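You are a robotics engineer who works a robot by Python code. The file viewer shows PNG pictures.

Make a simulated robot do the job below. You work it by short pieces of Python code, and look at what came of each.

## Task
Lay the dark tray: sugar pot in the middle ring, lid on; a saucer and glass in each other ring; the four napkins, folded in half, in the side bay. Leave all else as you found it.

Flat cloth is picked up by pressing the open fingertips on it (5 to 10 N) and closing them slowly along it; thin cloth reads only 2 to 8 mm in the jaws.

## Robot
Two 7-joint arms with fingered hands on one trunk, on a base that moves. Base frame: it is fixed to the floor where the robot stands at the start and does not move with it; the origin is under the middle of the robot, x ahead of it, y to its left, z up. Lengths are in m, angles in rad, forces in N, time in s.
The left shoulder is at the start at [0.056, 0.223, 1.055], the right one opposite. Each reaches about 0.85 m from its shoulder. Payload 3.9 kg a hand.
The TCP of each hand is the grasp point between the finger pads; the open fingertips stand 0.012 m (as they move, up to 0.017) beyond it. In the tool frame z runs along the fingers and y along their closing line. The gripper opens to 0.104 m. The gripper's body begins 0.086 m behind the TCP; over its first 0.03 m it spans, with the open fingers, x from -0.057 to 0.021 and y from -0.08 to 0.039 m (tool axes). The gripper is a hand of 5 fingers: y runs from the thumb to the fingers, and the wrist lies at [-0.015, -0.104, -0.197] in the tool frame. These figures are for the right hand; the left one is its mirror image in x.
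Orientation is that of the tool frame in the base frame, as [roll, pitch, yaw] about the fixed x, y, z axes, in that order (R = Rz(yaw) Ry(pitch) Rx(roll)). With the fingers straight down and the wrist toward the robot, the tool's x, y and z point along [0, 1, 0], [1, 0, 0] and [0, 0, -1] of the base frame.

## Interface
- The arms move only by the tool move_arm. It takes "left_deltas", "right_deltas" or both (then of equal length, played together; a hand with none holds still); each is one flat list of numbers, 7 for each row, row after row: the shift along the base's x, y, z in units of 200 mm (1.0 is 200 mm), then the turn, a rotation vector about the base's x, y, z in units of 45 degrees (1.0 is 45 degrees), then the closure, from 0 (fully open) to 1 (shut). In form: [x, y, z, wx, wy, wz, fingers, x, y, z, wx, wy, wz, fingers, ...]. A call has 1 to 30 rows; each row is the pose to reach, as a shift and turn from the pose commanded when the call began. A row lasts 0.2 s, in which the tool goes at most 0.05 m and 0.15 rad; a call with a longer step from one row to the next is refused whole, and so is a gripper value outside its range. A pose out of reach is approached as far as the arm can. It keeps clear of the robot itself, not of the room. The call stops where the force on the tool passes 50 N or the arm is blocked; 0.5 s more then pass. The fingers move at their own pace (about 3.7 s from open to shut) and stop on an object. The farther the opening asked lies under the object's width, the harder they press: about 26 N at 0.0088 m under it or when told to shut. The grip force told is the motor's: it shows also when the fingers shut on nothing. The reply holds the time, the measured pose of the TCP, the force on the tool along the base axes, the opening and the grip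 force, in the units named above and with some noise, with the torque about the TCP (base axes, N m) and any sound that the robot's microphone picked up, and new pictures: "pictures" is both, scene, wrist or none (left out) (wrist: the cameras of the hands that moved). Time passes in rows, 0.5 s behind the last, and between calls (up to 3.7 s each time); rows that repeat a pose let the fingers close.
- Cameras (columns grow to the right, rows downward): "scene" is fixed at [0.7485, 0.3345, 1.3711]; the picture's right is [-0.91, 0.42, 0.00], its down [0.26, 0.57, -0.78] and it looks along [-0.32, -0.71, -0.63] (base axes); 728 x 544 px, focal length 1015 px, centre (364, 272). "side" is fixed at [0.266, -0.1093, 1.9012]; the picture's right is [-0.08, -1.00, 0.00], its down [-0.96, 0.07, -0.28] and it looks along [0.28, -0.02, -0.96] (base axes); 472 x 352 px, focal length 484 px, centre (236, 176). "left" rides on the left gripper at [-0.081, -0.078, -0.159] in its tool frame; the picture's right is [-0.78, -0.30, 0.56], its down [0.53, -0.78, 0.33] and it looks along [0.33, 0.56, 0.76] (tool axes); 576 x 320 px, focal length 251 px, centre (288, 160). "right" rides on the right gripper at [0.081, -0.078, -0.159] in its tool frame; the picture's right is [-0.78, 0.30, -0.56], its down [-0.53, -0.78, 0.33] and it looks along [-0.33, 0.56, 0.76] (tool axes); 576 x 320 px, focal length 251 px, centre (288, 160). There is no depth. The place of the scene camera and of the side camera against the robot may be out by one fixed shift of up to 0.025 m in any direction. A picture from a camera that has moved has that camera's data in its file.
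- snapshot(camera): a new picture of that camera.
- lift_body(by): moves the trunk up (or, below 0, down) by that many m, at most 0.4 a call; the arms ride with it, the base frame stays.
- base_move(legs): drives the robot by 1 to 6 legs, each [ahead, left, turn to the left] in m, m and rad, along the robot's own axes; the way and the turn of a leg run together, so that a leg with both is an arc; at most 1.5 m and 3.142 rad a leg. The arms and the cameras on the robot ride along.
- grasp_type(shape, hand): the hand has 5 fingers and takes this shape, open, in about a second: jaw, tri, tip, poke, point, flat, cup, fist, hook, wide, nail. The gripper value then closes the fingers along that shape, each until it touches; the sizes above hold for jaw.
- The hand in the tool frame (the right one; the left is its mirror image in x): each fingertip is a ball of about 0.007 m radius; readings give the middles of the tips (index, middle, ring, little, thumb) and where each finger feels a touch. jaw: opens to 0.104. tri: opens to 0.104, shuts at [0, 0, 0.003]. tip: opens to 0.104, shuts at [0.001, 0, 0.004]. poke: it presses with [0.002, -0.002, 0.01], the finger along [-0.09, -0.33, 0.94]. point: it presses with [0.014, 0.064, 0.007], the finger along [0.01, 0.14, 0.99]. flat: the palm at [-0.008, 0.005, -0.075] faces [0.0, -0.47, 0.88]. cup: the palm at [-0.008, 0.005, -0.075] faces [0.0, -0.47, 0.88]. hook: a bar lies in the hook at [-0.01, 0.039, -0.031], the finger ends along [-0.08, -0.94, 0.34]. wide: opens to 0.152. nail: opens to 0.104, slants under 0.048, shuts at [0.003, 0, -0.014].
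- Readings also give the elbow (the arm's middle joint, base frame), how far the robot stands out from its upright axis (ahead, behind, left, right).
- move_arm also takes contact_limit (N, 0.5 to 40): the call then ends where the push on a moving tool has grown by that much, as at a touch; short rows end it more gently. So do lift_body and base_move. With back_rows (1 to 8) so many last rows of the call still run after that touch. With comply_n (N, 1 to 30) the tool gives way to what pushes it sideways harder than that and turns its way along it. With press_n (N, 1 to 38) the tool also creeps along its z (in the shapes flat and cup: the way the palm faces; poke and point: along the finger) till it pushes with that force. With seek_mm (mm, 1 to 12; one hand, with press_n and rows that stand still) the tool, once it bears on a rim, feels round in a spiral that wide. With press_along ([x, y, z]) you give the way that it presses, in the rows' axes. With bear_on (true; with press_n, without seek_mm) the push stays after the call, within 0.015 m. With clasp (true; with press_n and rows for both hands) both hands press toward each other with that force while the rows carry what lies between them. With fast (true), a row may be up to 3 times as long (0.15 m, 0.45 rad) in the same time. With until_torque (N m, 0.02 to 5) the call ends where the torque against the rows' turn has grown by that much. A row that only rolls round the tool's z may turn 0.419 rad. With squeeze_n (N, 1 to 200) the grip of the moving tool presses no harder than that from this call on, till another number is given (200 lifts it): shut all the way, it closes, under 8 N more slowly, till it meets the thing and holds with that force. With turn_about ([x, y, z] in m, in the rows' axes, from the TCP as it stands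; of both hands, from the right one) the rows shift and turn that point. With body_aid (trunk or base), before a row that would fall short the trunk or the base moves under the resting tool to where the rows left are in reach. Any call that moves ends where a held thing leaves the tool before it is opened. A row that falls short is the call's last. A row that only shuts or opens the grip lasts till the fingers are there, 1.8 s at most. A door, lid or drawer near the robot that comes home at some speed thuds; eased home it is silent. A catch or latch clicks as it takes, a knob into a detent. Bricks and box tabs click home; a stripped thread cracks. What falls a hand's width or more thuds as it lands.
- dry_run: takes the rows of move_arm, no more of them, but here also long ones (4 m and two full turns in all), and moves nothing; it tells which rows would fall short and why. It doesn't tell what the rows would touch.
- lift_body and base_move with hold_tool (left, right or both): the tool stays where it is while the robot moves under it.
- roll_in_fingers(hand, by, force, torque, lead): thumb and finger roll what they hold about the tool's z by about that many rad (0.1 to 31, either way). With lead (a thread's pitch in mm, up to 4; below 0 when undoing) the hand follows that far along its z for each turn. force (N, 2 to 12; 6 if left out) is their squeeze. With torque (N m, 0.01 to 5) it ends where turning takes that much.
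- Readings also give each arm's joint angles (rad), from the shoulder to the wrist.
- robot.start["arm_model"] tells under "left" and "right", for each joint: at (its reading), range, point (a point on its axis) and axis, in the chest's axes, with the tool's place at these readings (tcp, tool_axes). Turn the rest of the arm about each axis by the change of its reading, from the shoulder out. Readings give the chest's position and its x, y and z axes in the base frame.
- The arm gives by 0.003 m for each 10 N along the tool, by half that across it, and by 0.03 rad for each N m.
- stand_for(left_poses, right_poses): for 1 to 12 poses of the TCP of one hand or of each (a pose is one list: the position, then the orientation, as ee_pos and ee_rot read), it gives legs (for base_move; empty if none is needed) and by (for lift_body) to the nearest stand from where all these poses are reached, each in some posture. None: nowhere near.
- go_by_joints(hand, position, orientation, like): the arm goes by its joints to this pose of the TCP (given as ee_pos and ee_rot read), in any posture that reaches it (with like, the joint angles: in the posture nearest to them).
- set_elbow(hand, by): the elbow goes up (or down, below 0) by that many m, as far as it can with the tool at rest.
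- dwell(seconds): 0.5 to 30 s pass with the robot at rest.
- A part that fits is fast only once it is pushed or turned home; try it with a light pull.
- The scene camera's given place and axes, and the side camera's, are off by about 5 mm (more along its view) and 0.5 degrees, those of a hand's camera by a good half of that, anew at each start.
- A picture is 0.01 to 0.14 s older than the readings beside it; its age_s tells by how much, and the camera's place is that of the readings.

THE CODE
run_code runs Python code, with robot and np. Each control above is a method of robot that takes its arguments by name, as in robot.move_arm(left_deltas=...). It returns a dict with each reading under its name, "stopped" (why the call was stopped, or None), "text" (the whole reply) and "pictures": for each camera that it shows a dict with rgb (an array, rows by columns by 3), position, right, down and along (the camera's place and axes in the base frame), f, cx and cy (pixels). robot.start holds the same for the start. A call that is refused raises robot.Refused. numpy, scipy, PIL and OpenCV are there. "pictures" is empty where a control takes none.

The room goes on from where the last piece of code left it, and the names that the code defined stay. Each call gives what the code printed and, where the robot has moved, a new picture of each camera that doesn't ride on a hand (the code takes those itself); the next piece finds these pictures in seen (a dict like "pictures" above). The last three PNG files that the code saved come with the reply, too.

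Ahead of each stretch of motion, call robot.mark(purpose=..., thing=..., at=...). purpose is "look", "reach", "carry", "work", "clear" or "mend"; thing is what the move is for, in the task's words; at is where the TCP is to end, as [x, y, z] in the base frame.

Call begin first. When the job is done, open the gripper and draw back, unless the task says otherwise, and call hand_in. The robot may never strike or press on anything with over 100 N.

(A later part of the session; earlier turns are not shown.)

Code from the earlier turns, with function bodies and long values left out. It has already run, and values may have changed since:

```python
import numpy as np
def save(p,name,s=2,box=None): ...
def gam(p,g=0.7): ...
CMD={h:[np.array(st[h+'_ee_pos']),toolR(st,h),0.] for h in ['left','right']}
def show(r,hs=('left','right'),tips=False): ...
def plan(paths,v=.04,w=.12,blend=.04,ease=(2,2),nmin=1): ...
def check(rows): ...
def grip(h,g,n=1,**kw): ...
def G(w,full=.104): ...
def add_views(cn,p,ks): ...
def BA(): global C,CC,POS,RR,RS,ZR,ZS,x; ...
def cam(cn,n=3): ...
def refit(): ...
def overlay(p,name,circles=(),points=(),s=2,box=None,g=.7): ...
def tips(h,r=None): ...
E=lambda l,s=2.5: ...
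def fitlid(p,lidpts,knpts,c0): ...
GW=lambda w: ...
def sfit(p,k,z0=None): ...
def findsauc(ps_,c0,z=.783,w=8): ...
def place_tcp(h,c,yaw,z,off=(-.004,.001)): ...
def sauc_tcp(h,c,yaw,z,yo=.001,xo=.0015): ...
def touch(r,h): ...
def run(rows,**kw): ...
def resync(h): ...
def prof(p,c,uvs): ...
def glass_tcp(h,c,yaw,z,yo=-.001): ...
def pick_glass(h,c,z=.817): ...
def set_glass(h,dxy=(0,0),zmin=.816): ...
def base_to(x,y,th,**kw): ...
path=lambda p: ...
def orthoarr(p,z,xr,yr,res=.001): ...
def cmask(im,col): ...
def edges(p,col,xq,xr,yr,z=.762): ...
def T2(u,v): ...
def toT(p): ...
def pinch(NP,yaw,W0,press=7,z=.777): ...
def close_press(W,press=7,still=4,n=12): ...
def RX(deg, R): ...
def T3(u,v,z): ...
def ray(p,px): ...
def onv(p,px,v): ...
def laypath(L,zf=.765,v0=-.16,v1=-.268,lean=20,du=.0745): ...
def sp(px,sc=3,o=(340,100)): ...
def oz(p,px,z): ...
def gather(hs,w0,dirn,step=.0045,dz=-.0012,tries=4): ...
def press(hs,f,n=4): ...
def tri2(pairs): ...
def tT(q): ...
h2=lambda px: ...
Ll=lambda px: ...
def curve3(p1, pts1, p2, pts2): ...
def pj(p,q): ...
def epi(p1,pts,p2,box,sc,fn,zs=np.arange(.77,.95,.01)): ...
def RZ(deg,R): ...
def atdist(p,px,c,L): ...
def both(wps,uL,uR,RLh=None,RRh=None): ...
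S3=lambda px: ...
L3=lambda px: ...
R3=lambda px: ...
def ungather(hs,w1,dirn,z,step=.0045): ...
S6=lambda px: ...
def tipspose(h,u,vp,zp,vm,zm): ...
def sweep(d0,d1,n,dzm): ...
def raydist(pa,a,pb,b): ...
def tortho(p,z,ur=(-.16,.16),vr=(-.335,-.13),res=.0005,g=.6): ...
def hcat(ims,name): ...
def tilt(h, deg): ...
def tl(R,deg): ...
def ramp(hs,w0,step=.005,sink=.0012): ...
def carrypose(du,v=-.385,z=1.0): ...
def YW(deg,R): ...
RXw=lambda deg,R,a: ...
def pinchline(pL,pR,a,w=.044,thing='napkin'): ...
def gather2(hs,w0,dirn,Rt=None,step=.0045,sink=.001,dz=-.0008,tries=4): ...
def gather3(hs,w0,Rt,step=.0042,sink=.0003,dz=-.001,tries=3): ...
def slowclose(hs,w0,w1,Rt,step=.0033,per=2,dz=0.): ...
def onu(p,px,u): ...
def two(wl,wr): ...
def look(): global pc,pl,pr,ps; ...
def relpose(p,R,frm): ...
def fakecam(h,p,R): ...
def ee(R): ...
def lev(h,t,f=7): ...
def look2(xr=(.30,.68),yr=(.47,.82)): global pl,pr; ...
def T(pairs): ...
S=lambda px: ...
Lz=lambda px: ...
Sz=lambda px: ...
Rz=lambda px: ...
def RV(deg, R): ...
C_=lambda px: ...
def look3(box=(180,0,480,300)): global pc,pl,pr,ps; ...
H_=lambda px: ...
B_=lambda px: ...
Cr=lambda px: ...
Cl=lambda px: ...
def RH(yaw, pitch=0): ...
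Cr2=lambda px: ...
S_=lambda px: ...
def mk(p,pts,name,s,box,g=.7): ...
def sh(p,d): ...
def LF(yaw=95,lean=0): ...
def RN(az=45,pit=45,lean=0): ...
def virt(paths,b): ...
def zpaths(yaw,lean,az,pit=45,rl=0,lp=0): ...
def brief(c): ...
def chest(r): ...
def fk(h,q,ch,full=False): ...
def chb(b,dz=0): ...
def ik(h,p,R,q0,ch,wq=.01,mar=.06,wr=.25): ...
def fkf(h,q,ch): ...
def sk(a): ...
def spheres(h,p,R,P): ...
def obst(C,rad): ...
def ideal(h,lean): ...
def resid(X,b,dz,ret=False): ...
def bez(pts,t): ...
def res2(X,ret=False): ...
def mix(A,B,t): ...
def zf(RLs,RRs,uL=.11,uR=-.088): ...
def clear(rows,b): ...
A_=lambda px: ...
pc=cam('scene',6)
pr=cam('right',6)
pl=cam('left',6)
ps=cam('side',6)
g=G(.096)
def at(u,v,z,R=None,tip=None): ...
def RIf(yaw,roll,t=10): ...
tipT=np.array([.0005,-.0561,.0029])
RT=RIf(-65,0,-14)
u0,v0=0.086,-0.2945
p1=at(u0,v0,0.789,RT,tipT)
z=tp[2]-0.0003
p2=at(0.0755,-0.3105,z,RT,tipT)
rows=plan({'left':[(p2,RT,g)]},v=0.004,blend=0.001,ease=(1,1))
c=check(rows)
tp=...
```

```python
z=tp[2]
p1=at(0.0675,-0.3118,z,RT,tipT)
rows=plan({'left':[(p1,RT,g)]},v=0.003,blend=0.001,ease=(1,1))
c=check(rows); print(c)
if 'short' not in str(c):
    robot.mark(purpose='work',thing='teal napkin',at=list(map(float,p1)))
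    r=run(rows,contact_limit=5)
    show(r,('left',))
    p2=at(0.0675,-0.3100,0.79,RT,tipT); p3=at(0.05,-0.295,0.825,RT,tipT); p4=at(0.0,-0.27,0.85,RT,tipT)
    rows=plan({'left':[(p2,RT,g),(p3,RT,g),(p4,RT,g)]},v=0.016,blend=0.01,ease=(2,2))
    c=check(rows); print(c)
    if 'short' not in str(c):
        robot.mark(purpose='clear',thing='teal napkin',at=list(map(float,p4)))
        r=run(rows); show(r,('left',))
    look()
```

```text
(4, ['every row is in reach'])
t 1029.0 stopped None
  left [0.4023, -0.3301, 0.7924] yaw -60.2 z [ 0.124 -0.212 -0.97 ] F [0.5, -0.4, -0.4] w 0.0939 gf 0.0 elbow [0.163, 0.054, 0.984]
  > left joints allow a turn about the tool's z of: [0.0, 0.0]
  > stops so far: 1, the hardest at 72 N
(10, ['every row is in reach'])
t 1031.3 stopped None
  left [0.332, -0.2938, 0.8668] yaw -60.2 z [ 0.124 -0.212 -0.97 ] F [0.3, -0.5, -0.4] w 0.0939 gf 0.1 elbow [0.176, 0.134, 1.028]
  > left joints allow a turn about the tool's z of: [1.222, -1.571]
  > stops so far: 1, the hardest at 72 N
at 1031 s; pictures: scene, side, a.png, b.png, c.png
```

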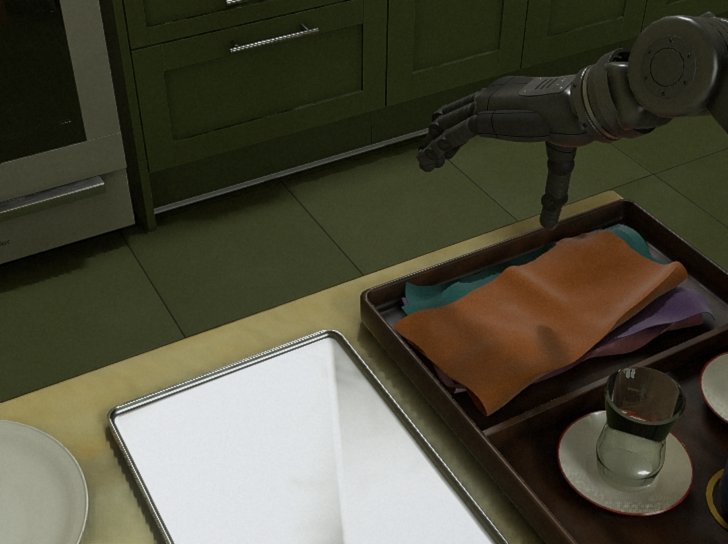

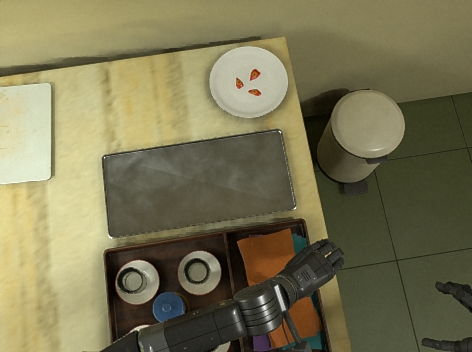

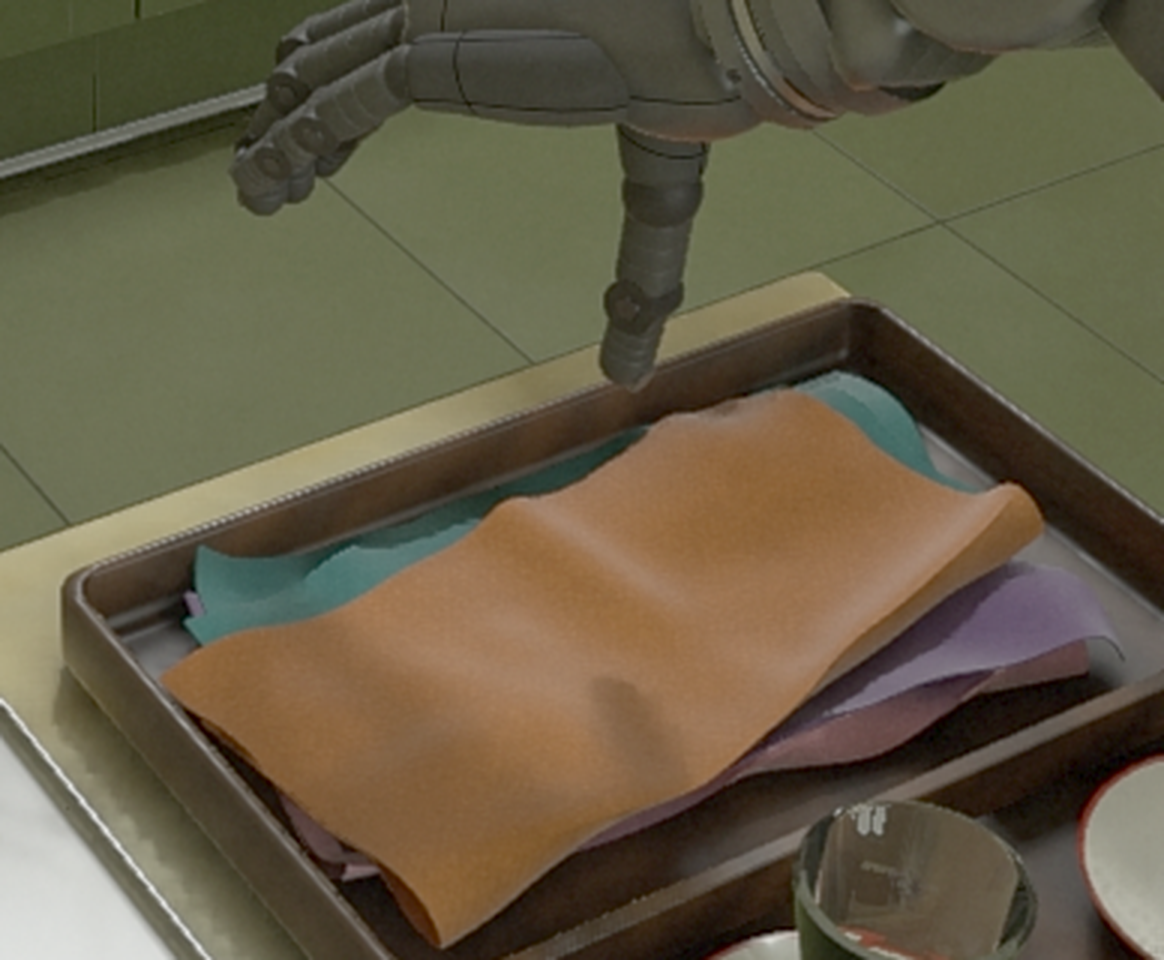

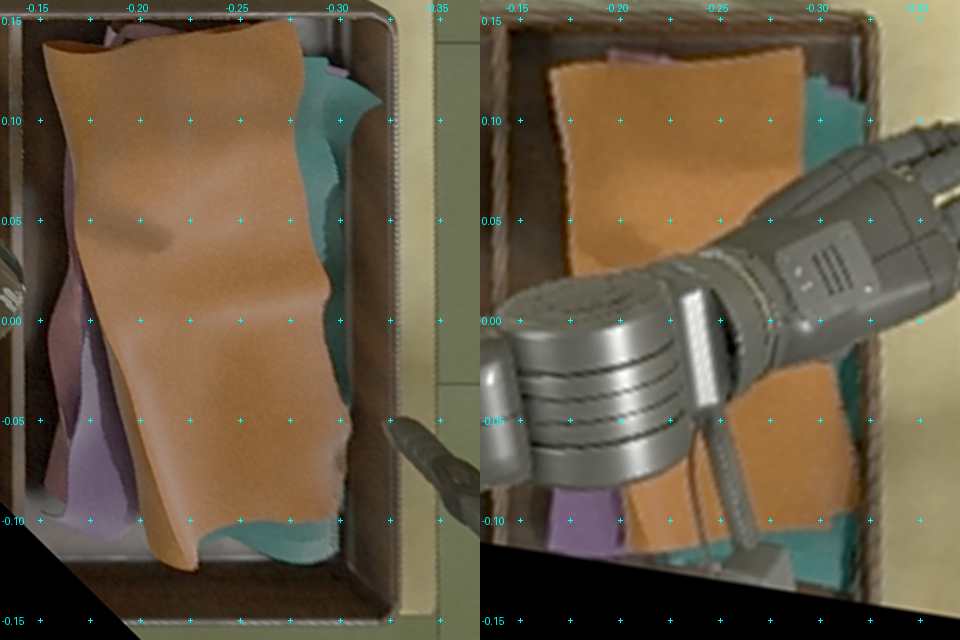

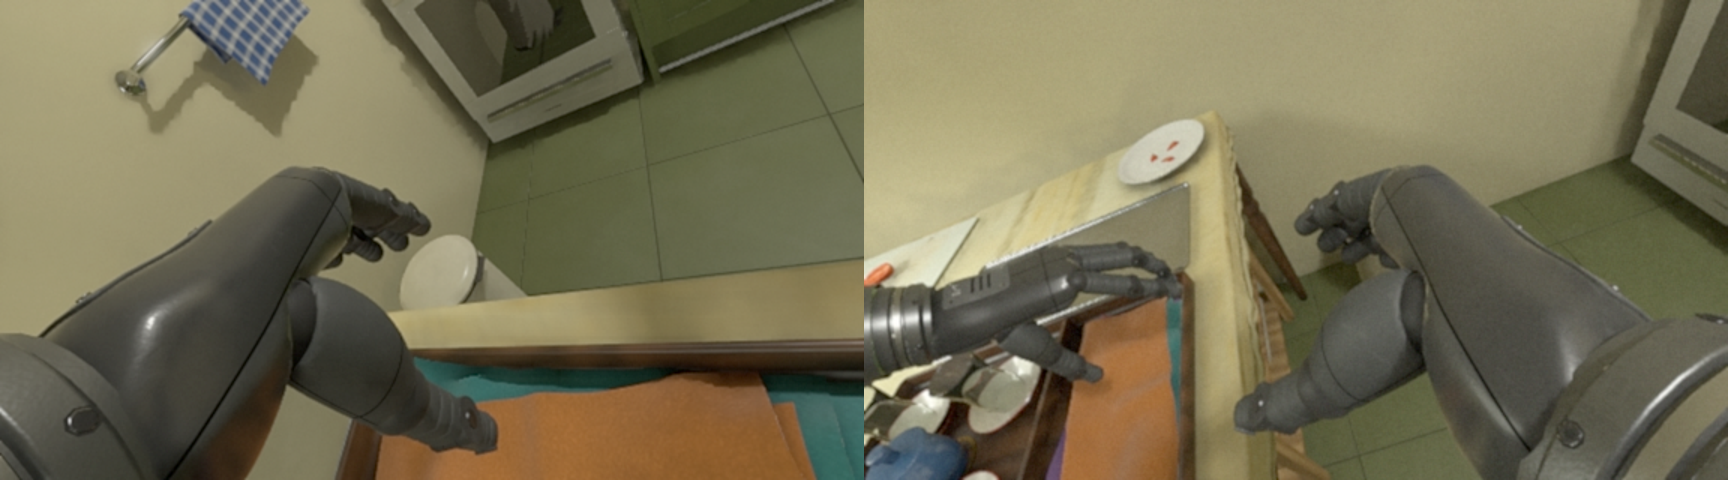

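```python
save(gam(pl,0.7),'a.png',6,(400,220,576,320))
save(gam(pc,0.6),'b.png',8,(540,200,700,310))
save(gam(ps,0.6),'c.png',10,(230,215,340,352))
```

```text
at 1031 s; pictures: a.png, b.png, c.png
```

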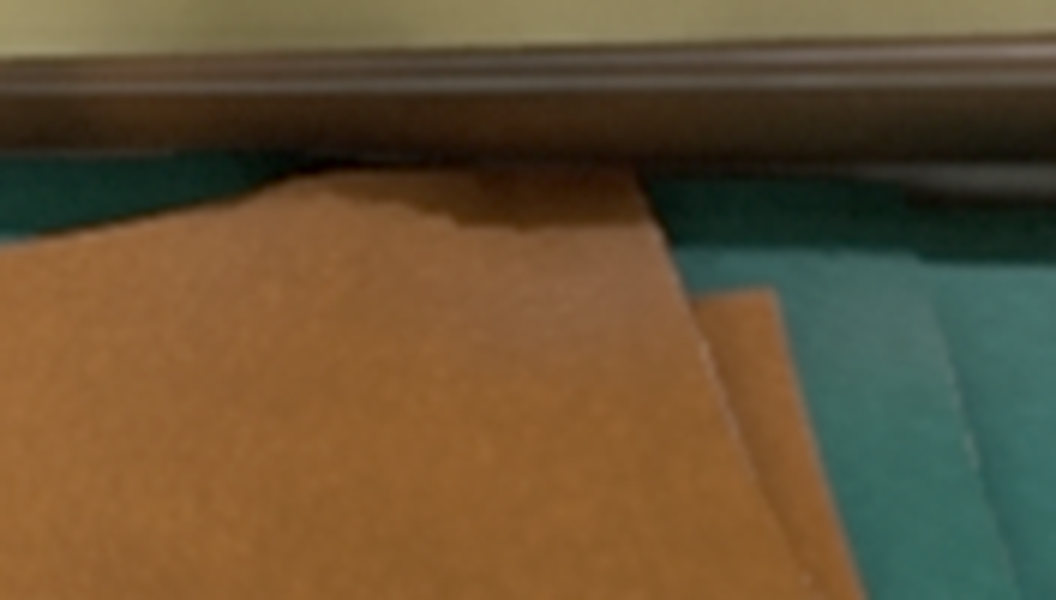

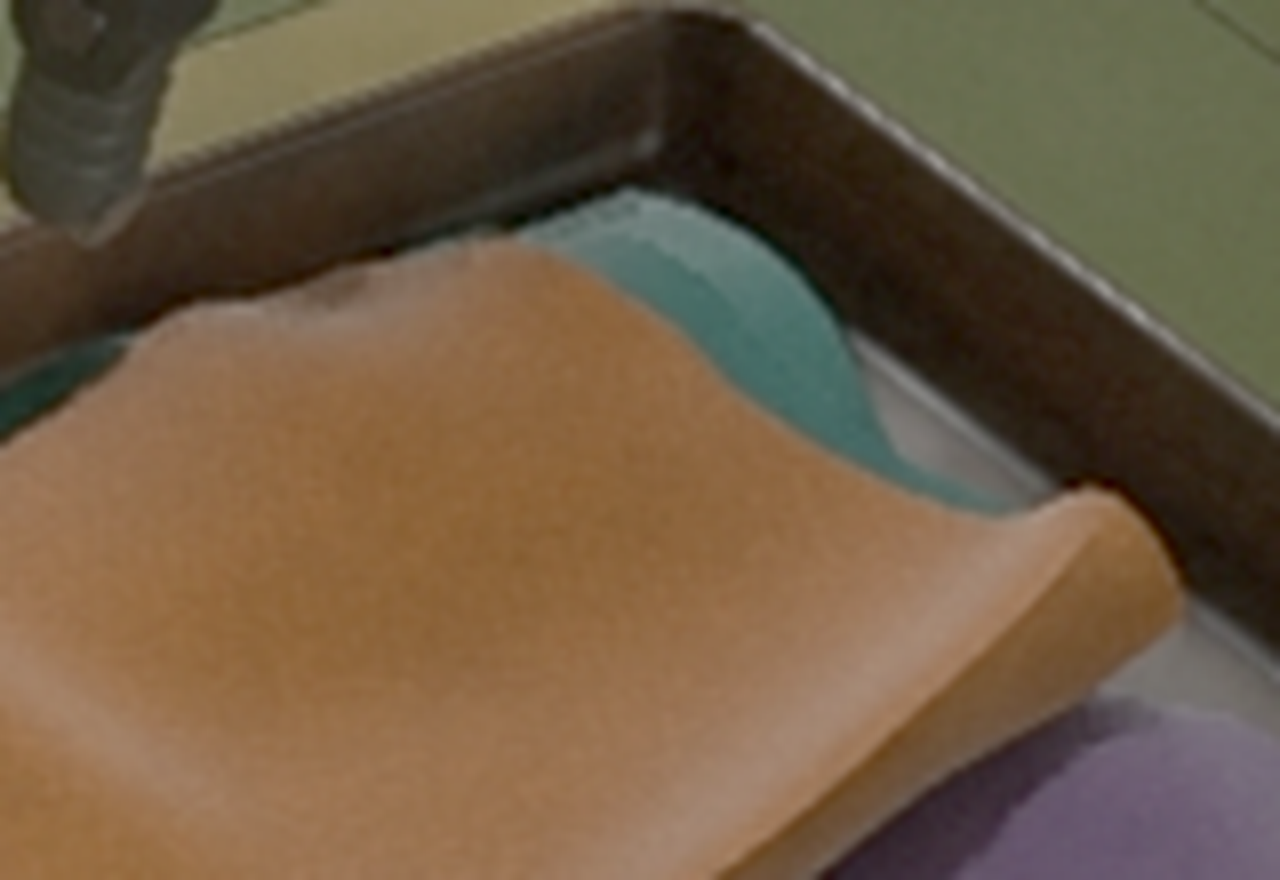

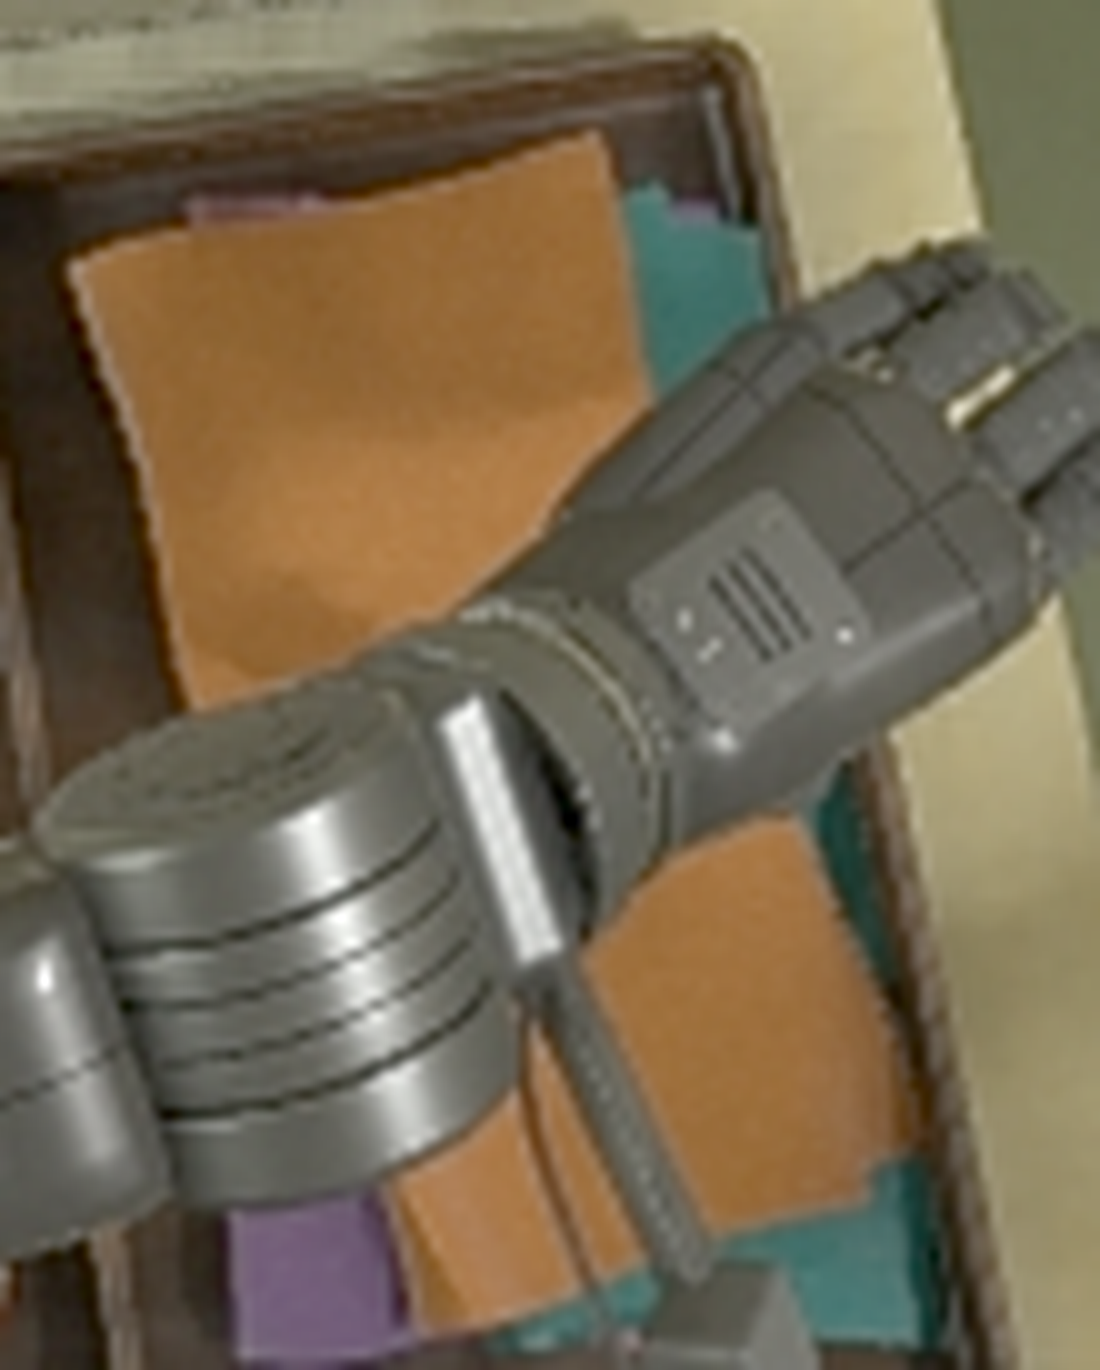

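```python
L=lambda x,y:(400+x/6,220+y/6); S=lambda x,y:(230+x/10,215+y/10)
print('or near top',T([(pl,L(632,170)),(ps,S(915,1152))]), tT(oz(pl,L(632,170),0.775)))
print('or near bot',T([(pl,L(775,287)),(ps,S(873,1198))]), tT(oz(pl,L(775,287),0.778)))
print('teal near top?',tT(oz(pl,L(900,190),0.774)))
print('or far top',T([(pc,(340+162/3,100+680/3)),(ps,S(597,130))]))
print('or far fold',T([(pc,(340+442/3,100+948/3)),(ps,S(70,262))]))
print('teal far top',T([(pc,(340+184/3,100+622/3)),(ps,S(662,181))]))
print('teal far bot',T([(pc,(340+202/3,100+545/3)),(ps,S(757,230))]))
```

```text
or near top (array([-0.096, -0.318,  0.781]), array([0.0003, 0.0003])) [-0.0953 -0.3197  0.775 ]
or near bot (array([-0.105, -0.309,  0.77 ]), array([0.0002, 0.0002])) [-0.1045 -0.307   0.778 ]
teal near top? [-0.1166 -0.3184  0.774 ]
or far top (array([ 0.139, -0.292,  0.772]), array([0.0005, 0.0005]))
or far fold (array([ 0.128, -0.165,  0.772]), array([0.0007, 0.0007]))
teal far top (array([ 0.124, -0.304,  0.778]), array([0., 0.]))
teal far bot (array([ 0.108, -0.322,  0.789]), array([0.0003, 0.0003]))
at 1031 s; pictures: none, as the robot has not moved
```

```python
for q in [(615,180),(627,240),(638,320),(650,395)]:
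    print('orange edge side',np.round(tT(oz(ps,S(*q),0.779)),4))
for q in [(200,648),(240,630),(290,621),(340,603)]:
    print('orange edge scene',np.round(tT(oz(pc,(340+q[0]/3,100+q[1]/3),0.779)),4))
save(gam(pc,0.6),'b.png',10,(385,265,485,345))
save(gam(pr,0.7),'c.png',10,(170,180,250,260))
```

```text
orange edge side [ 0.1261 -0.2937  0.779 ]
orange edge side [ 0.1119 -0.2938  0.779 ]
orange edge side [ 0.0933 -0.2928  0.779 ]
orange edge side [ 0.076  -0.2923  0.779 ]
orange edge scene [ 0.1262 -0.2918  0.779 ]
orange edge scene [ 0.1118 -0.293   0.779 ]
orange edge scene [ 0.0968 -0.2894  0.779 ]
orange edge scene [ 0.0794 -0.2892  0.779 ]
at 1031 s; pictures: b.png, c.png
```

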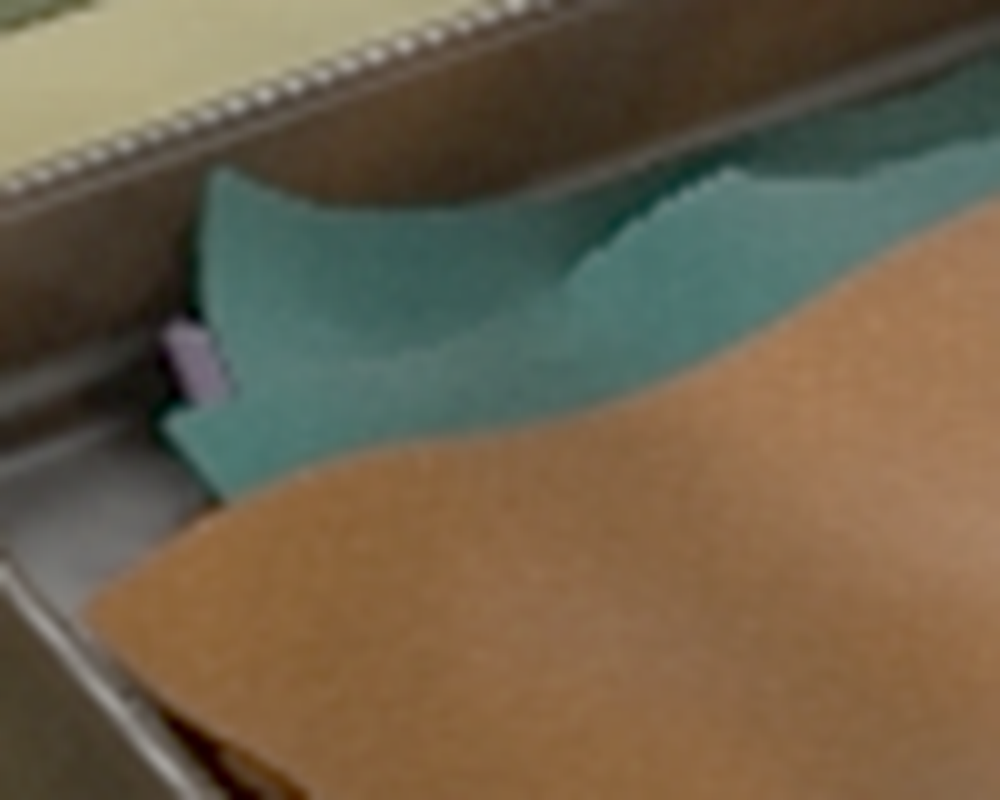

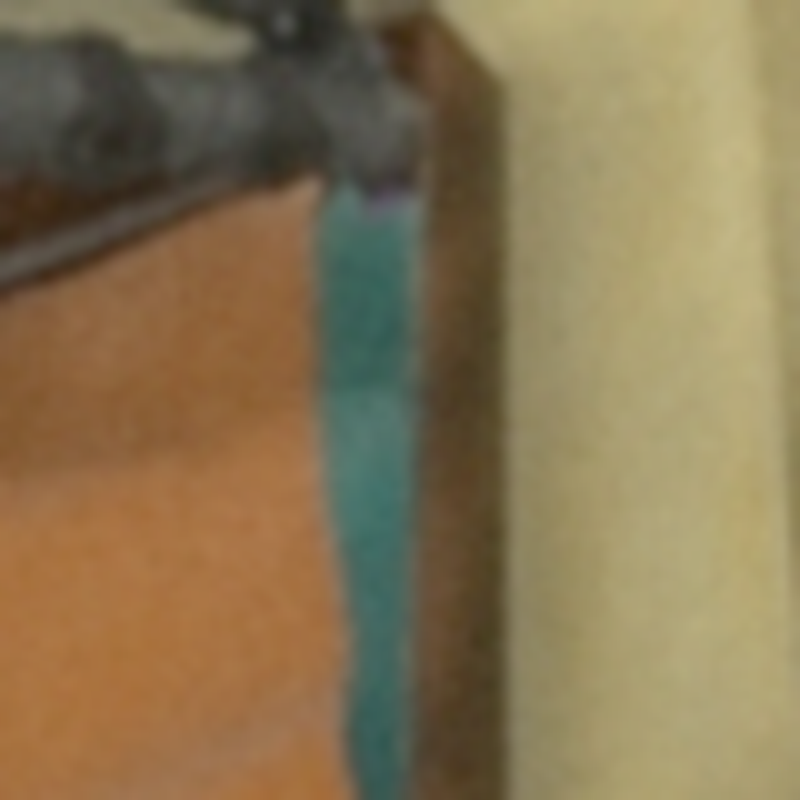

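```python
u0,v0=0.104,-0.2992
pa=at(0.085,-0.295,0.815,RT,tipT); p1=at(u0,v0,0.790,RT,tipT); p2=at(u0,v0,0.7755,RT,tipT)
rows=plan({'left':[(pa,RT,g),(p1,RT,g)]},v=0.02,blend=0.015,ease=(2,2))
c=check(rows); print(c)
if 'short' not in str(c):
    robot.mark(purpose='reach',thing='teal napkin',at=list(map(float,p2)))
    r=run(rows)
    rows=plan({'left':[(p2,RT,g)]},v=0.003,blend=0.003,ease=(1,2))
    c=check(rows); print(c)
    if 'short' not in str(c):
        r=run(rows,contact_limit=1.0)
        show(r,('left',))
        tp=tT(CMD['left'][0]+RT@tipT); print(tp)
    look()
```

```text
(9, ['every row is in reach'])
(7, ['every row is in reach'])
t 1035.7 stopped stopped in row 7 (left hand): the force on the tool changed by as much as was asked; the commanded pose now lies on the row's line, as far along as the tool got
  left [0.4384, -0.3151, 0.7935] yaw -60.2 z [ 0.121 -0.212 -0.97 ] F [0.3, -0.8, 0.6] w 0.0954 gf 0.1 elbow [0.157, 0.033, 0.983]
  > left joints allow a turn about the tool's z of: [0.0, 0.0]
  > stops so far: 1, the hardest at 72 N
  > stopped in row 7 (left hand): the force on the tool changed by as much as was asked; the commanded pose now lies on the row's line, as far along as the tool got
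[ 0.1037 -0.3001  0.7771]
at 1036 s; pictures: scene, side, a.png, b.png, c.png
```

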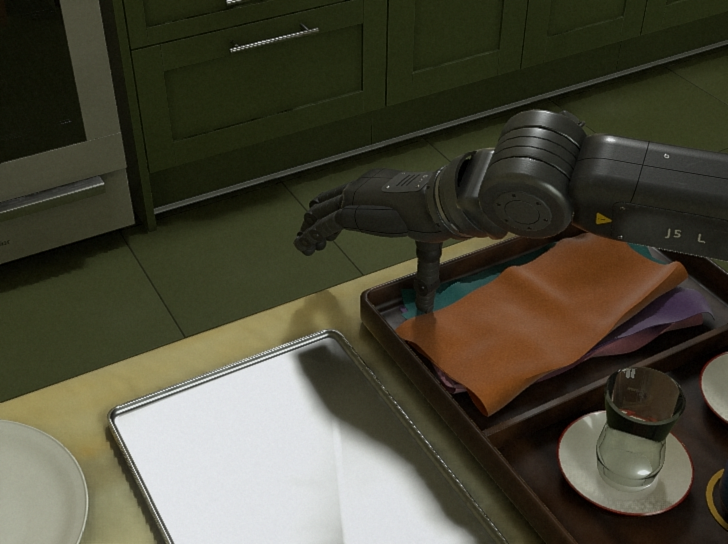

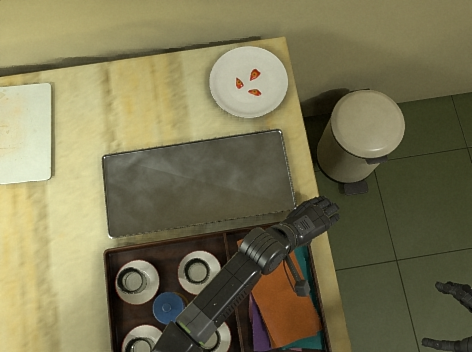

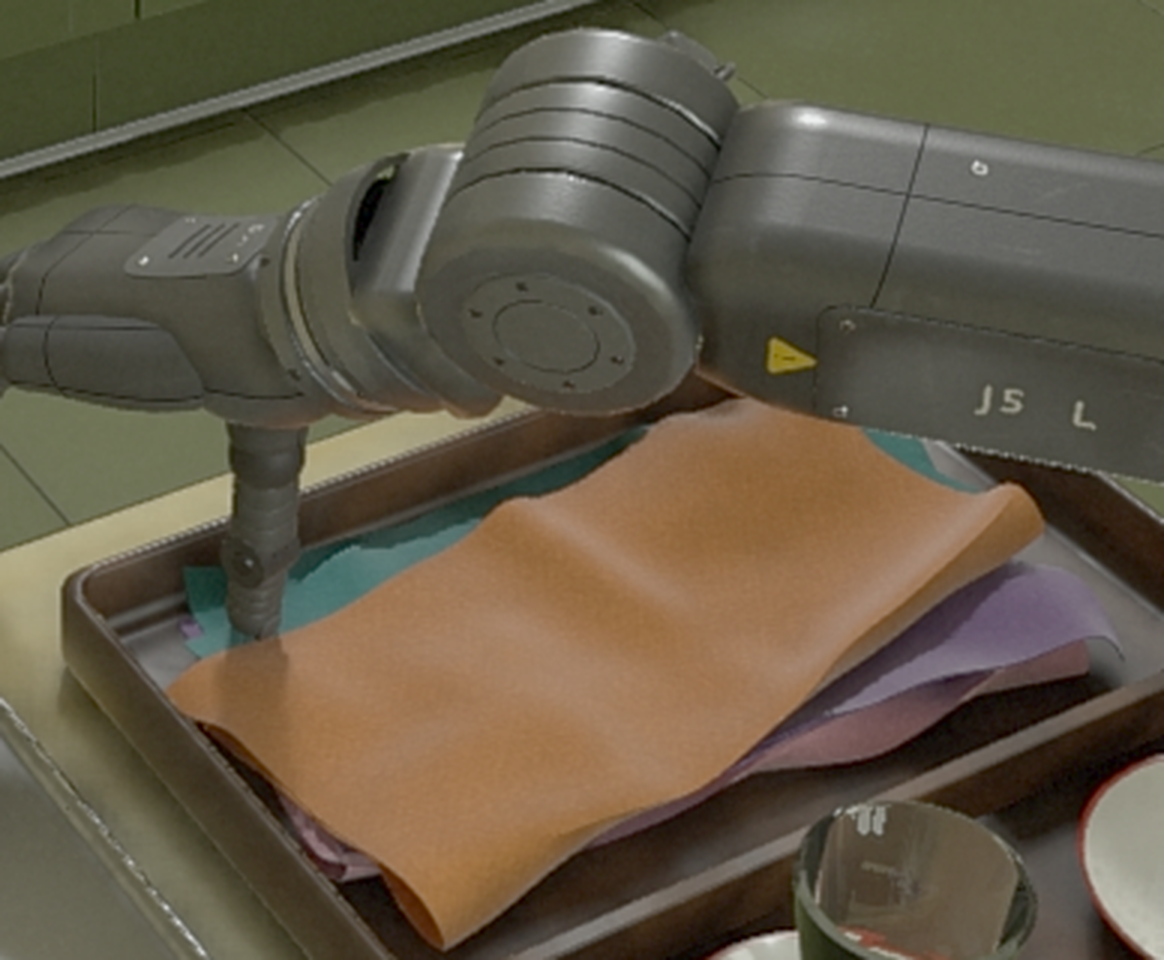

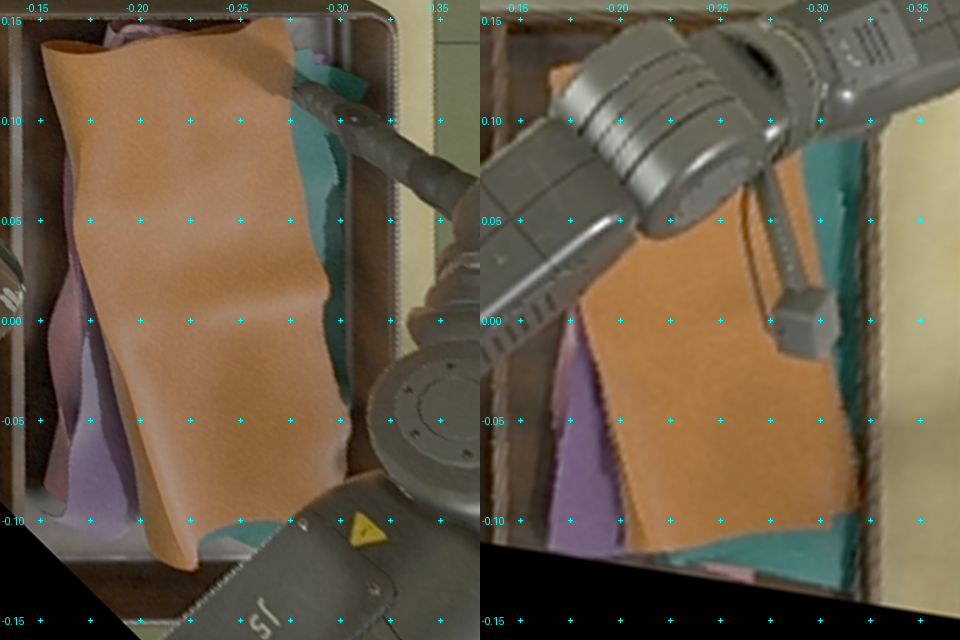

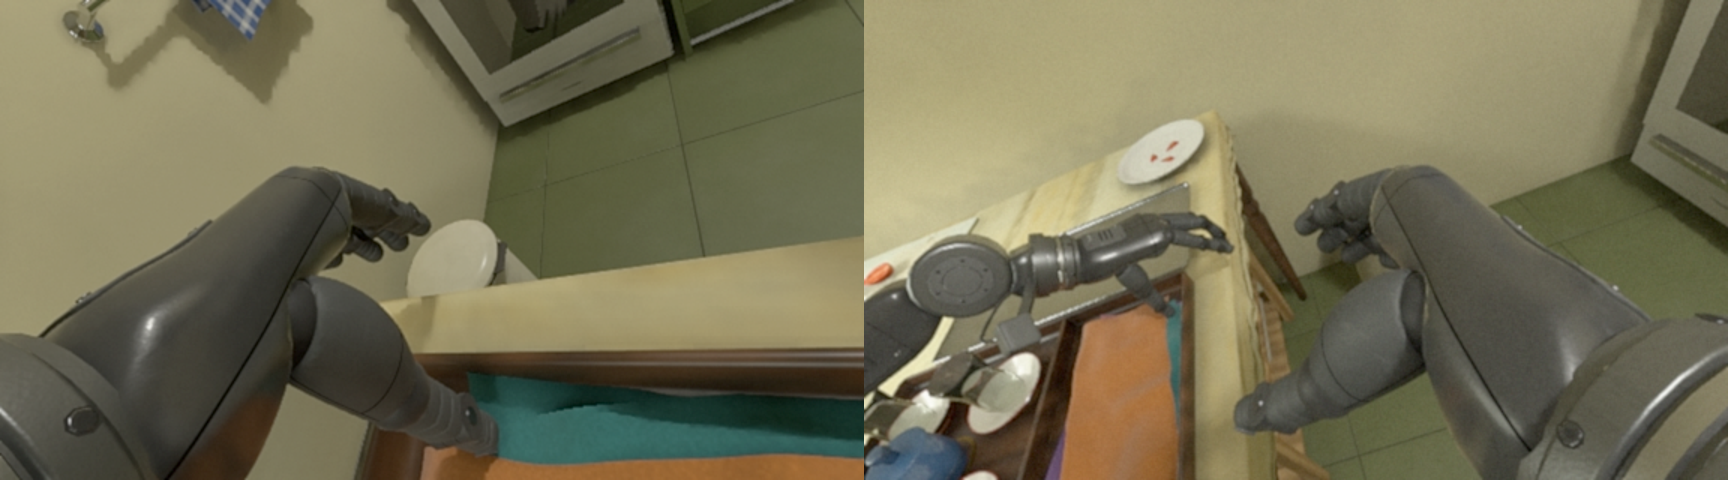

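```python
z=tp[2]
p2=at(0.0985,-0.3120,z,RT,tipT)
rows=plan({'left':[(p2,RT,g)]},v=0.003,blend=0.001,ease=(1,1))
c=check(rows); print(c)
if 'short' not in str(c):
    robot.mark(purpose='work',thing='teal napkin',at=list(map(float,p2)))
    r=run(rows,contact_limit=5)
    show(r,('left',))
    tp=tT(CMD['left'][0]+RT@tipT); print(tp)
    look()
    save(gam(pc,0.6),'c.png',10,(385,265,485,345))
```

```text
(6, ['every row is in reach'])
t 1037.3 stopped None
  left [0.4339, -0.3272, 0.7931] yaw -60.2 z [ 0.122 -0.213 -0.97 ] F [0.3, -0.5, -0.4] w 0.0946 gf 0.1 elbow [0.155, 0.023, 0.988]
  > left joints allow a turn about the tool's z of: [0.0, 0.0]
  > stops so far: 1, the hardest at 72 N
[ 0.0985 -0.312   0.7771]
at 1037 s; pictures: scene, side, a.png, b.png, c.png
```

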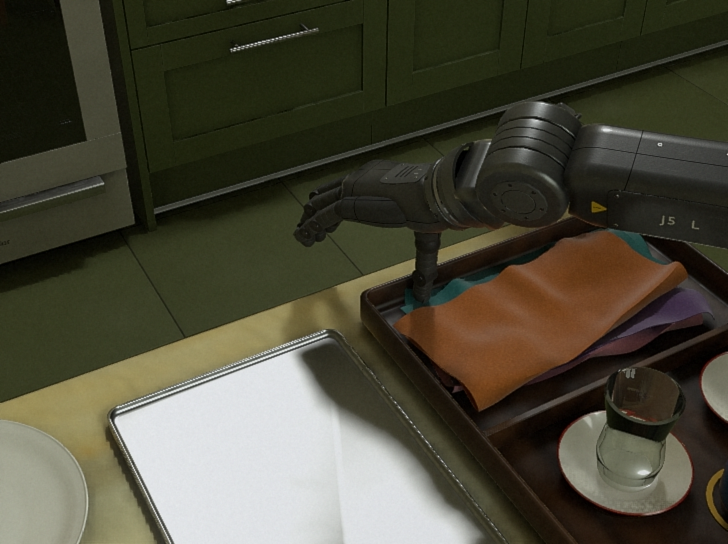

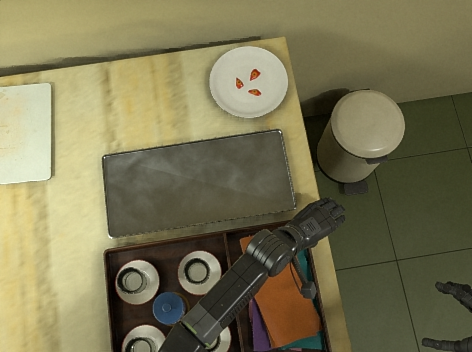

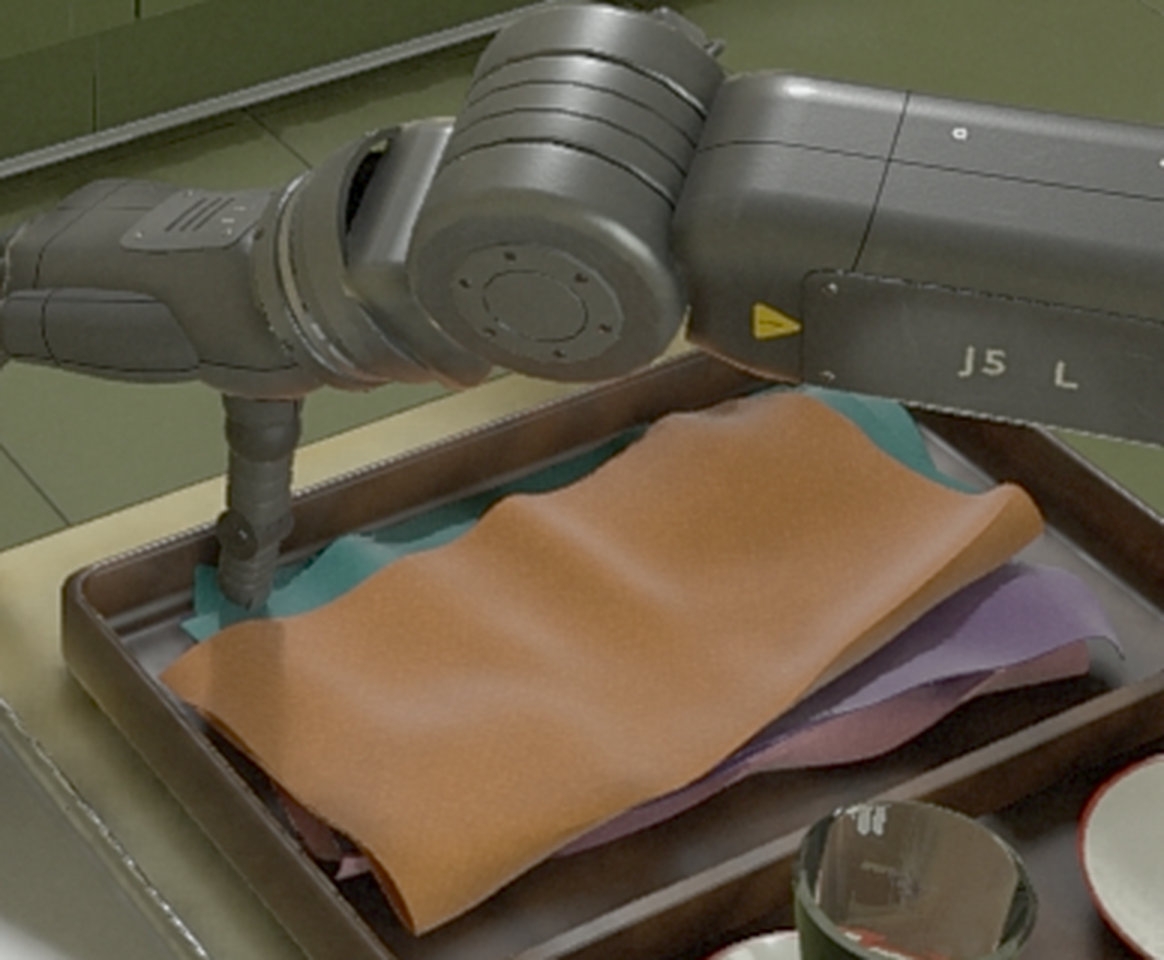

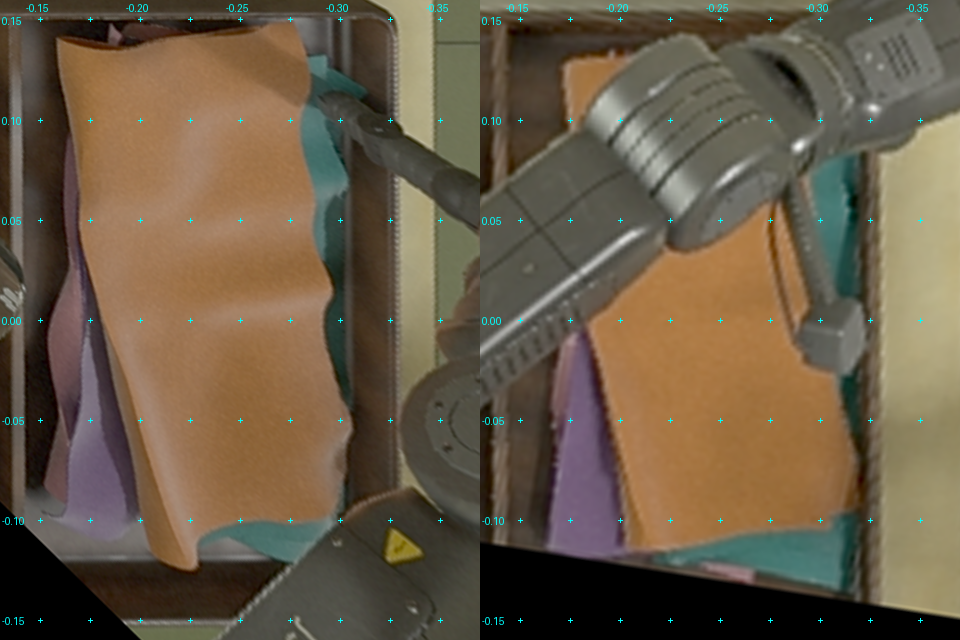

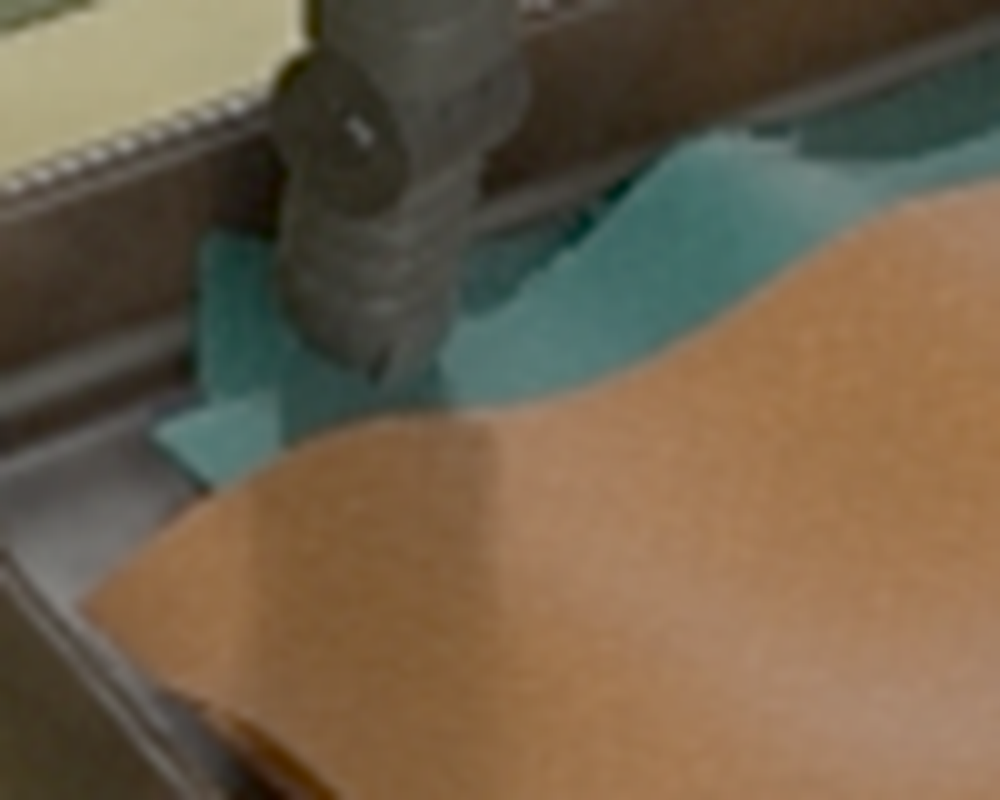

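```python
p1=at(0.0985,-0.3105,0.795,RT,tipT); p2=at(0.085,-0.295,0.86,RT,tipT)
Rm=RIf(-45,0,-8); Re=RIf(-20,0,15)
p3=np.array([0.32,-0.22,0.97]); p4=np.array([0.13,0.02,1.0])
rows=plan({'left':[(p1,RT,g),(p2,RT,g),(p3,Rm,0.0),(p4,Re,0.0)]},v=0.032,blend=0.03,ease=(3,3))
c=check(rows); print(c)
print(np.round(np.array(rows['left']).reshape(-1,7)[:8,:3]*0.2,4) if isinstance(rows,dict) and 'left' in rows else type(rows))
```

```text
(21, ['every row is in reach'])
Traceback (most recent call last):
  File "code357", line 6, in <module>
    print(np.round(np.array(rows['left']).reshape(-1,7)[:8,:3]*0.2,4) if isinstance(rows,dict) and 'left' in rows else type(rows))
                   ~~~~~~~~^^^^^^^^^^^^^^
ValueError: setting an array element with a sequence. The requested array has an inhomogeneous shape after 2 dimensions. The detected shape was (21, 3) + inhomogeneous part.
at 1037 s; pictures: scene, side
```

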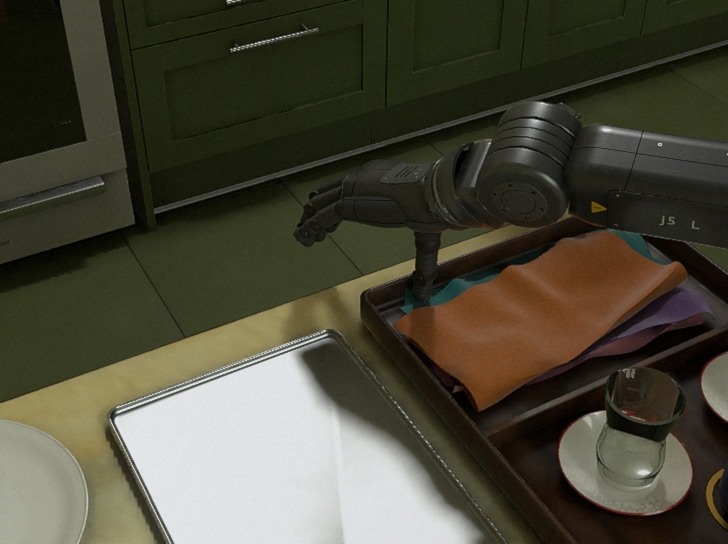

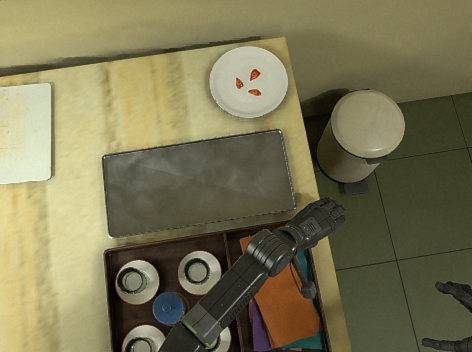

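```python
for p,R,gg in rows['left']:
    print(np.round(tT(p+R@tipT),3), round(gg,3))
robot.mark(purpose='clear',thing='napkins',at=list(map(float,p4)))
r=run(rows); show(r)
look()
```

```text
[ 0.098 -0.311  0.785] 0.077
[ 0.097 -0.309  0.8  ] 0.077
[ 0.093 -0.304  0.822] 0.077
[ 0.085 -0.295  0.85 ] 0.077
[ 0.069 -0.282  0.874] 0.066
[ 0.049 -0.264  0.893] 0.051
[ 0.028 -0.248  0.912] 0.037
[ 0.008 -0.231  0.93 ] 0.022
[-0.012 -0.214  0.948] 0.008
[-0.032 -0.194  0.961] 0.0
[-0.052 -0.17   0.967] 0.0
[-0.07  -0.146  0.972] 0.0
[-0.089 -0.122  0.978] 0.0
[-0.108 -0.099  0.983] 0.0
[-0.126 -0.076  0.988] 0.0
[-0.144 -0.052  0.993] 0.0
[-0.162 -0.029  0.999] 0.0
[-0.18  -0.006  1.004] 0.0
[-0.193  0.012  1.008] 0.0
[-0.202  0.023  1.01 ] 0.0
[-0.206  0.029  1.012] 0.0
t 1042.6 stopped None
  left [0.1303, 0.0207, 0.9994] yaw -15.5 z [-0.247  0.071 -0.966] F [0.1, -0.8, -0.3] w 0.1011 gf 0.1 elbow [0.051, 0.349, 1.18]
  right [0.2352, -0.4825, 0.9703] yaw -25.4 z [ 0.352  0.741 -0.572] F [0.5, 0.4, -0.5] w 0.0897 gf 0.0 elbow [-0.231, -0.624, 1.106]
  > left joints allow a turn about the tool's z of: [3.84, -2.443]
  > stops so far: 1, the hardest at 72 N
at 1043 s; pictures: scene, side, a.png, b.png, c.png
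```

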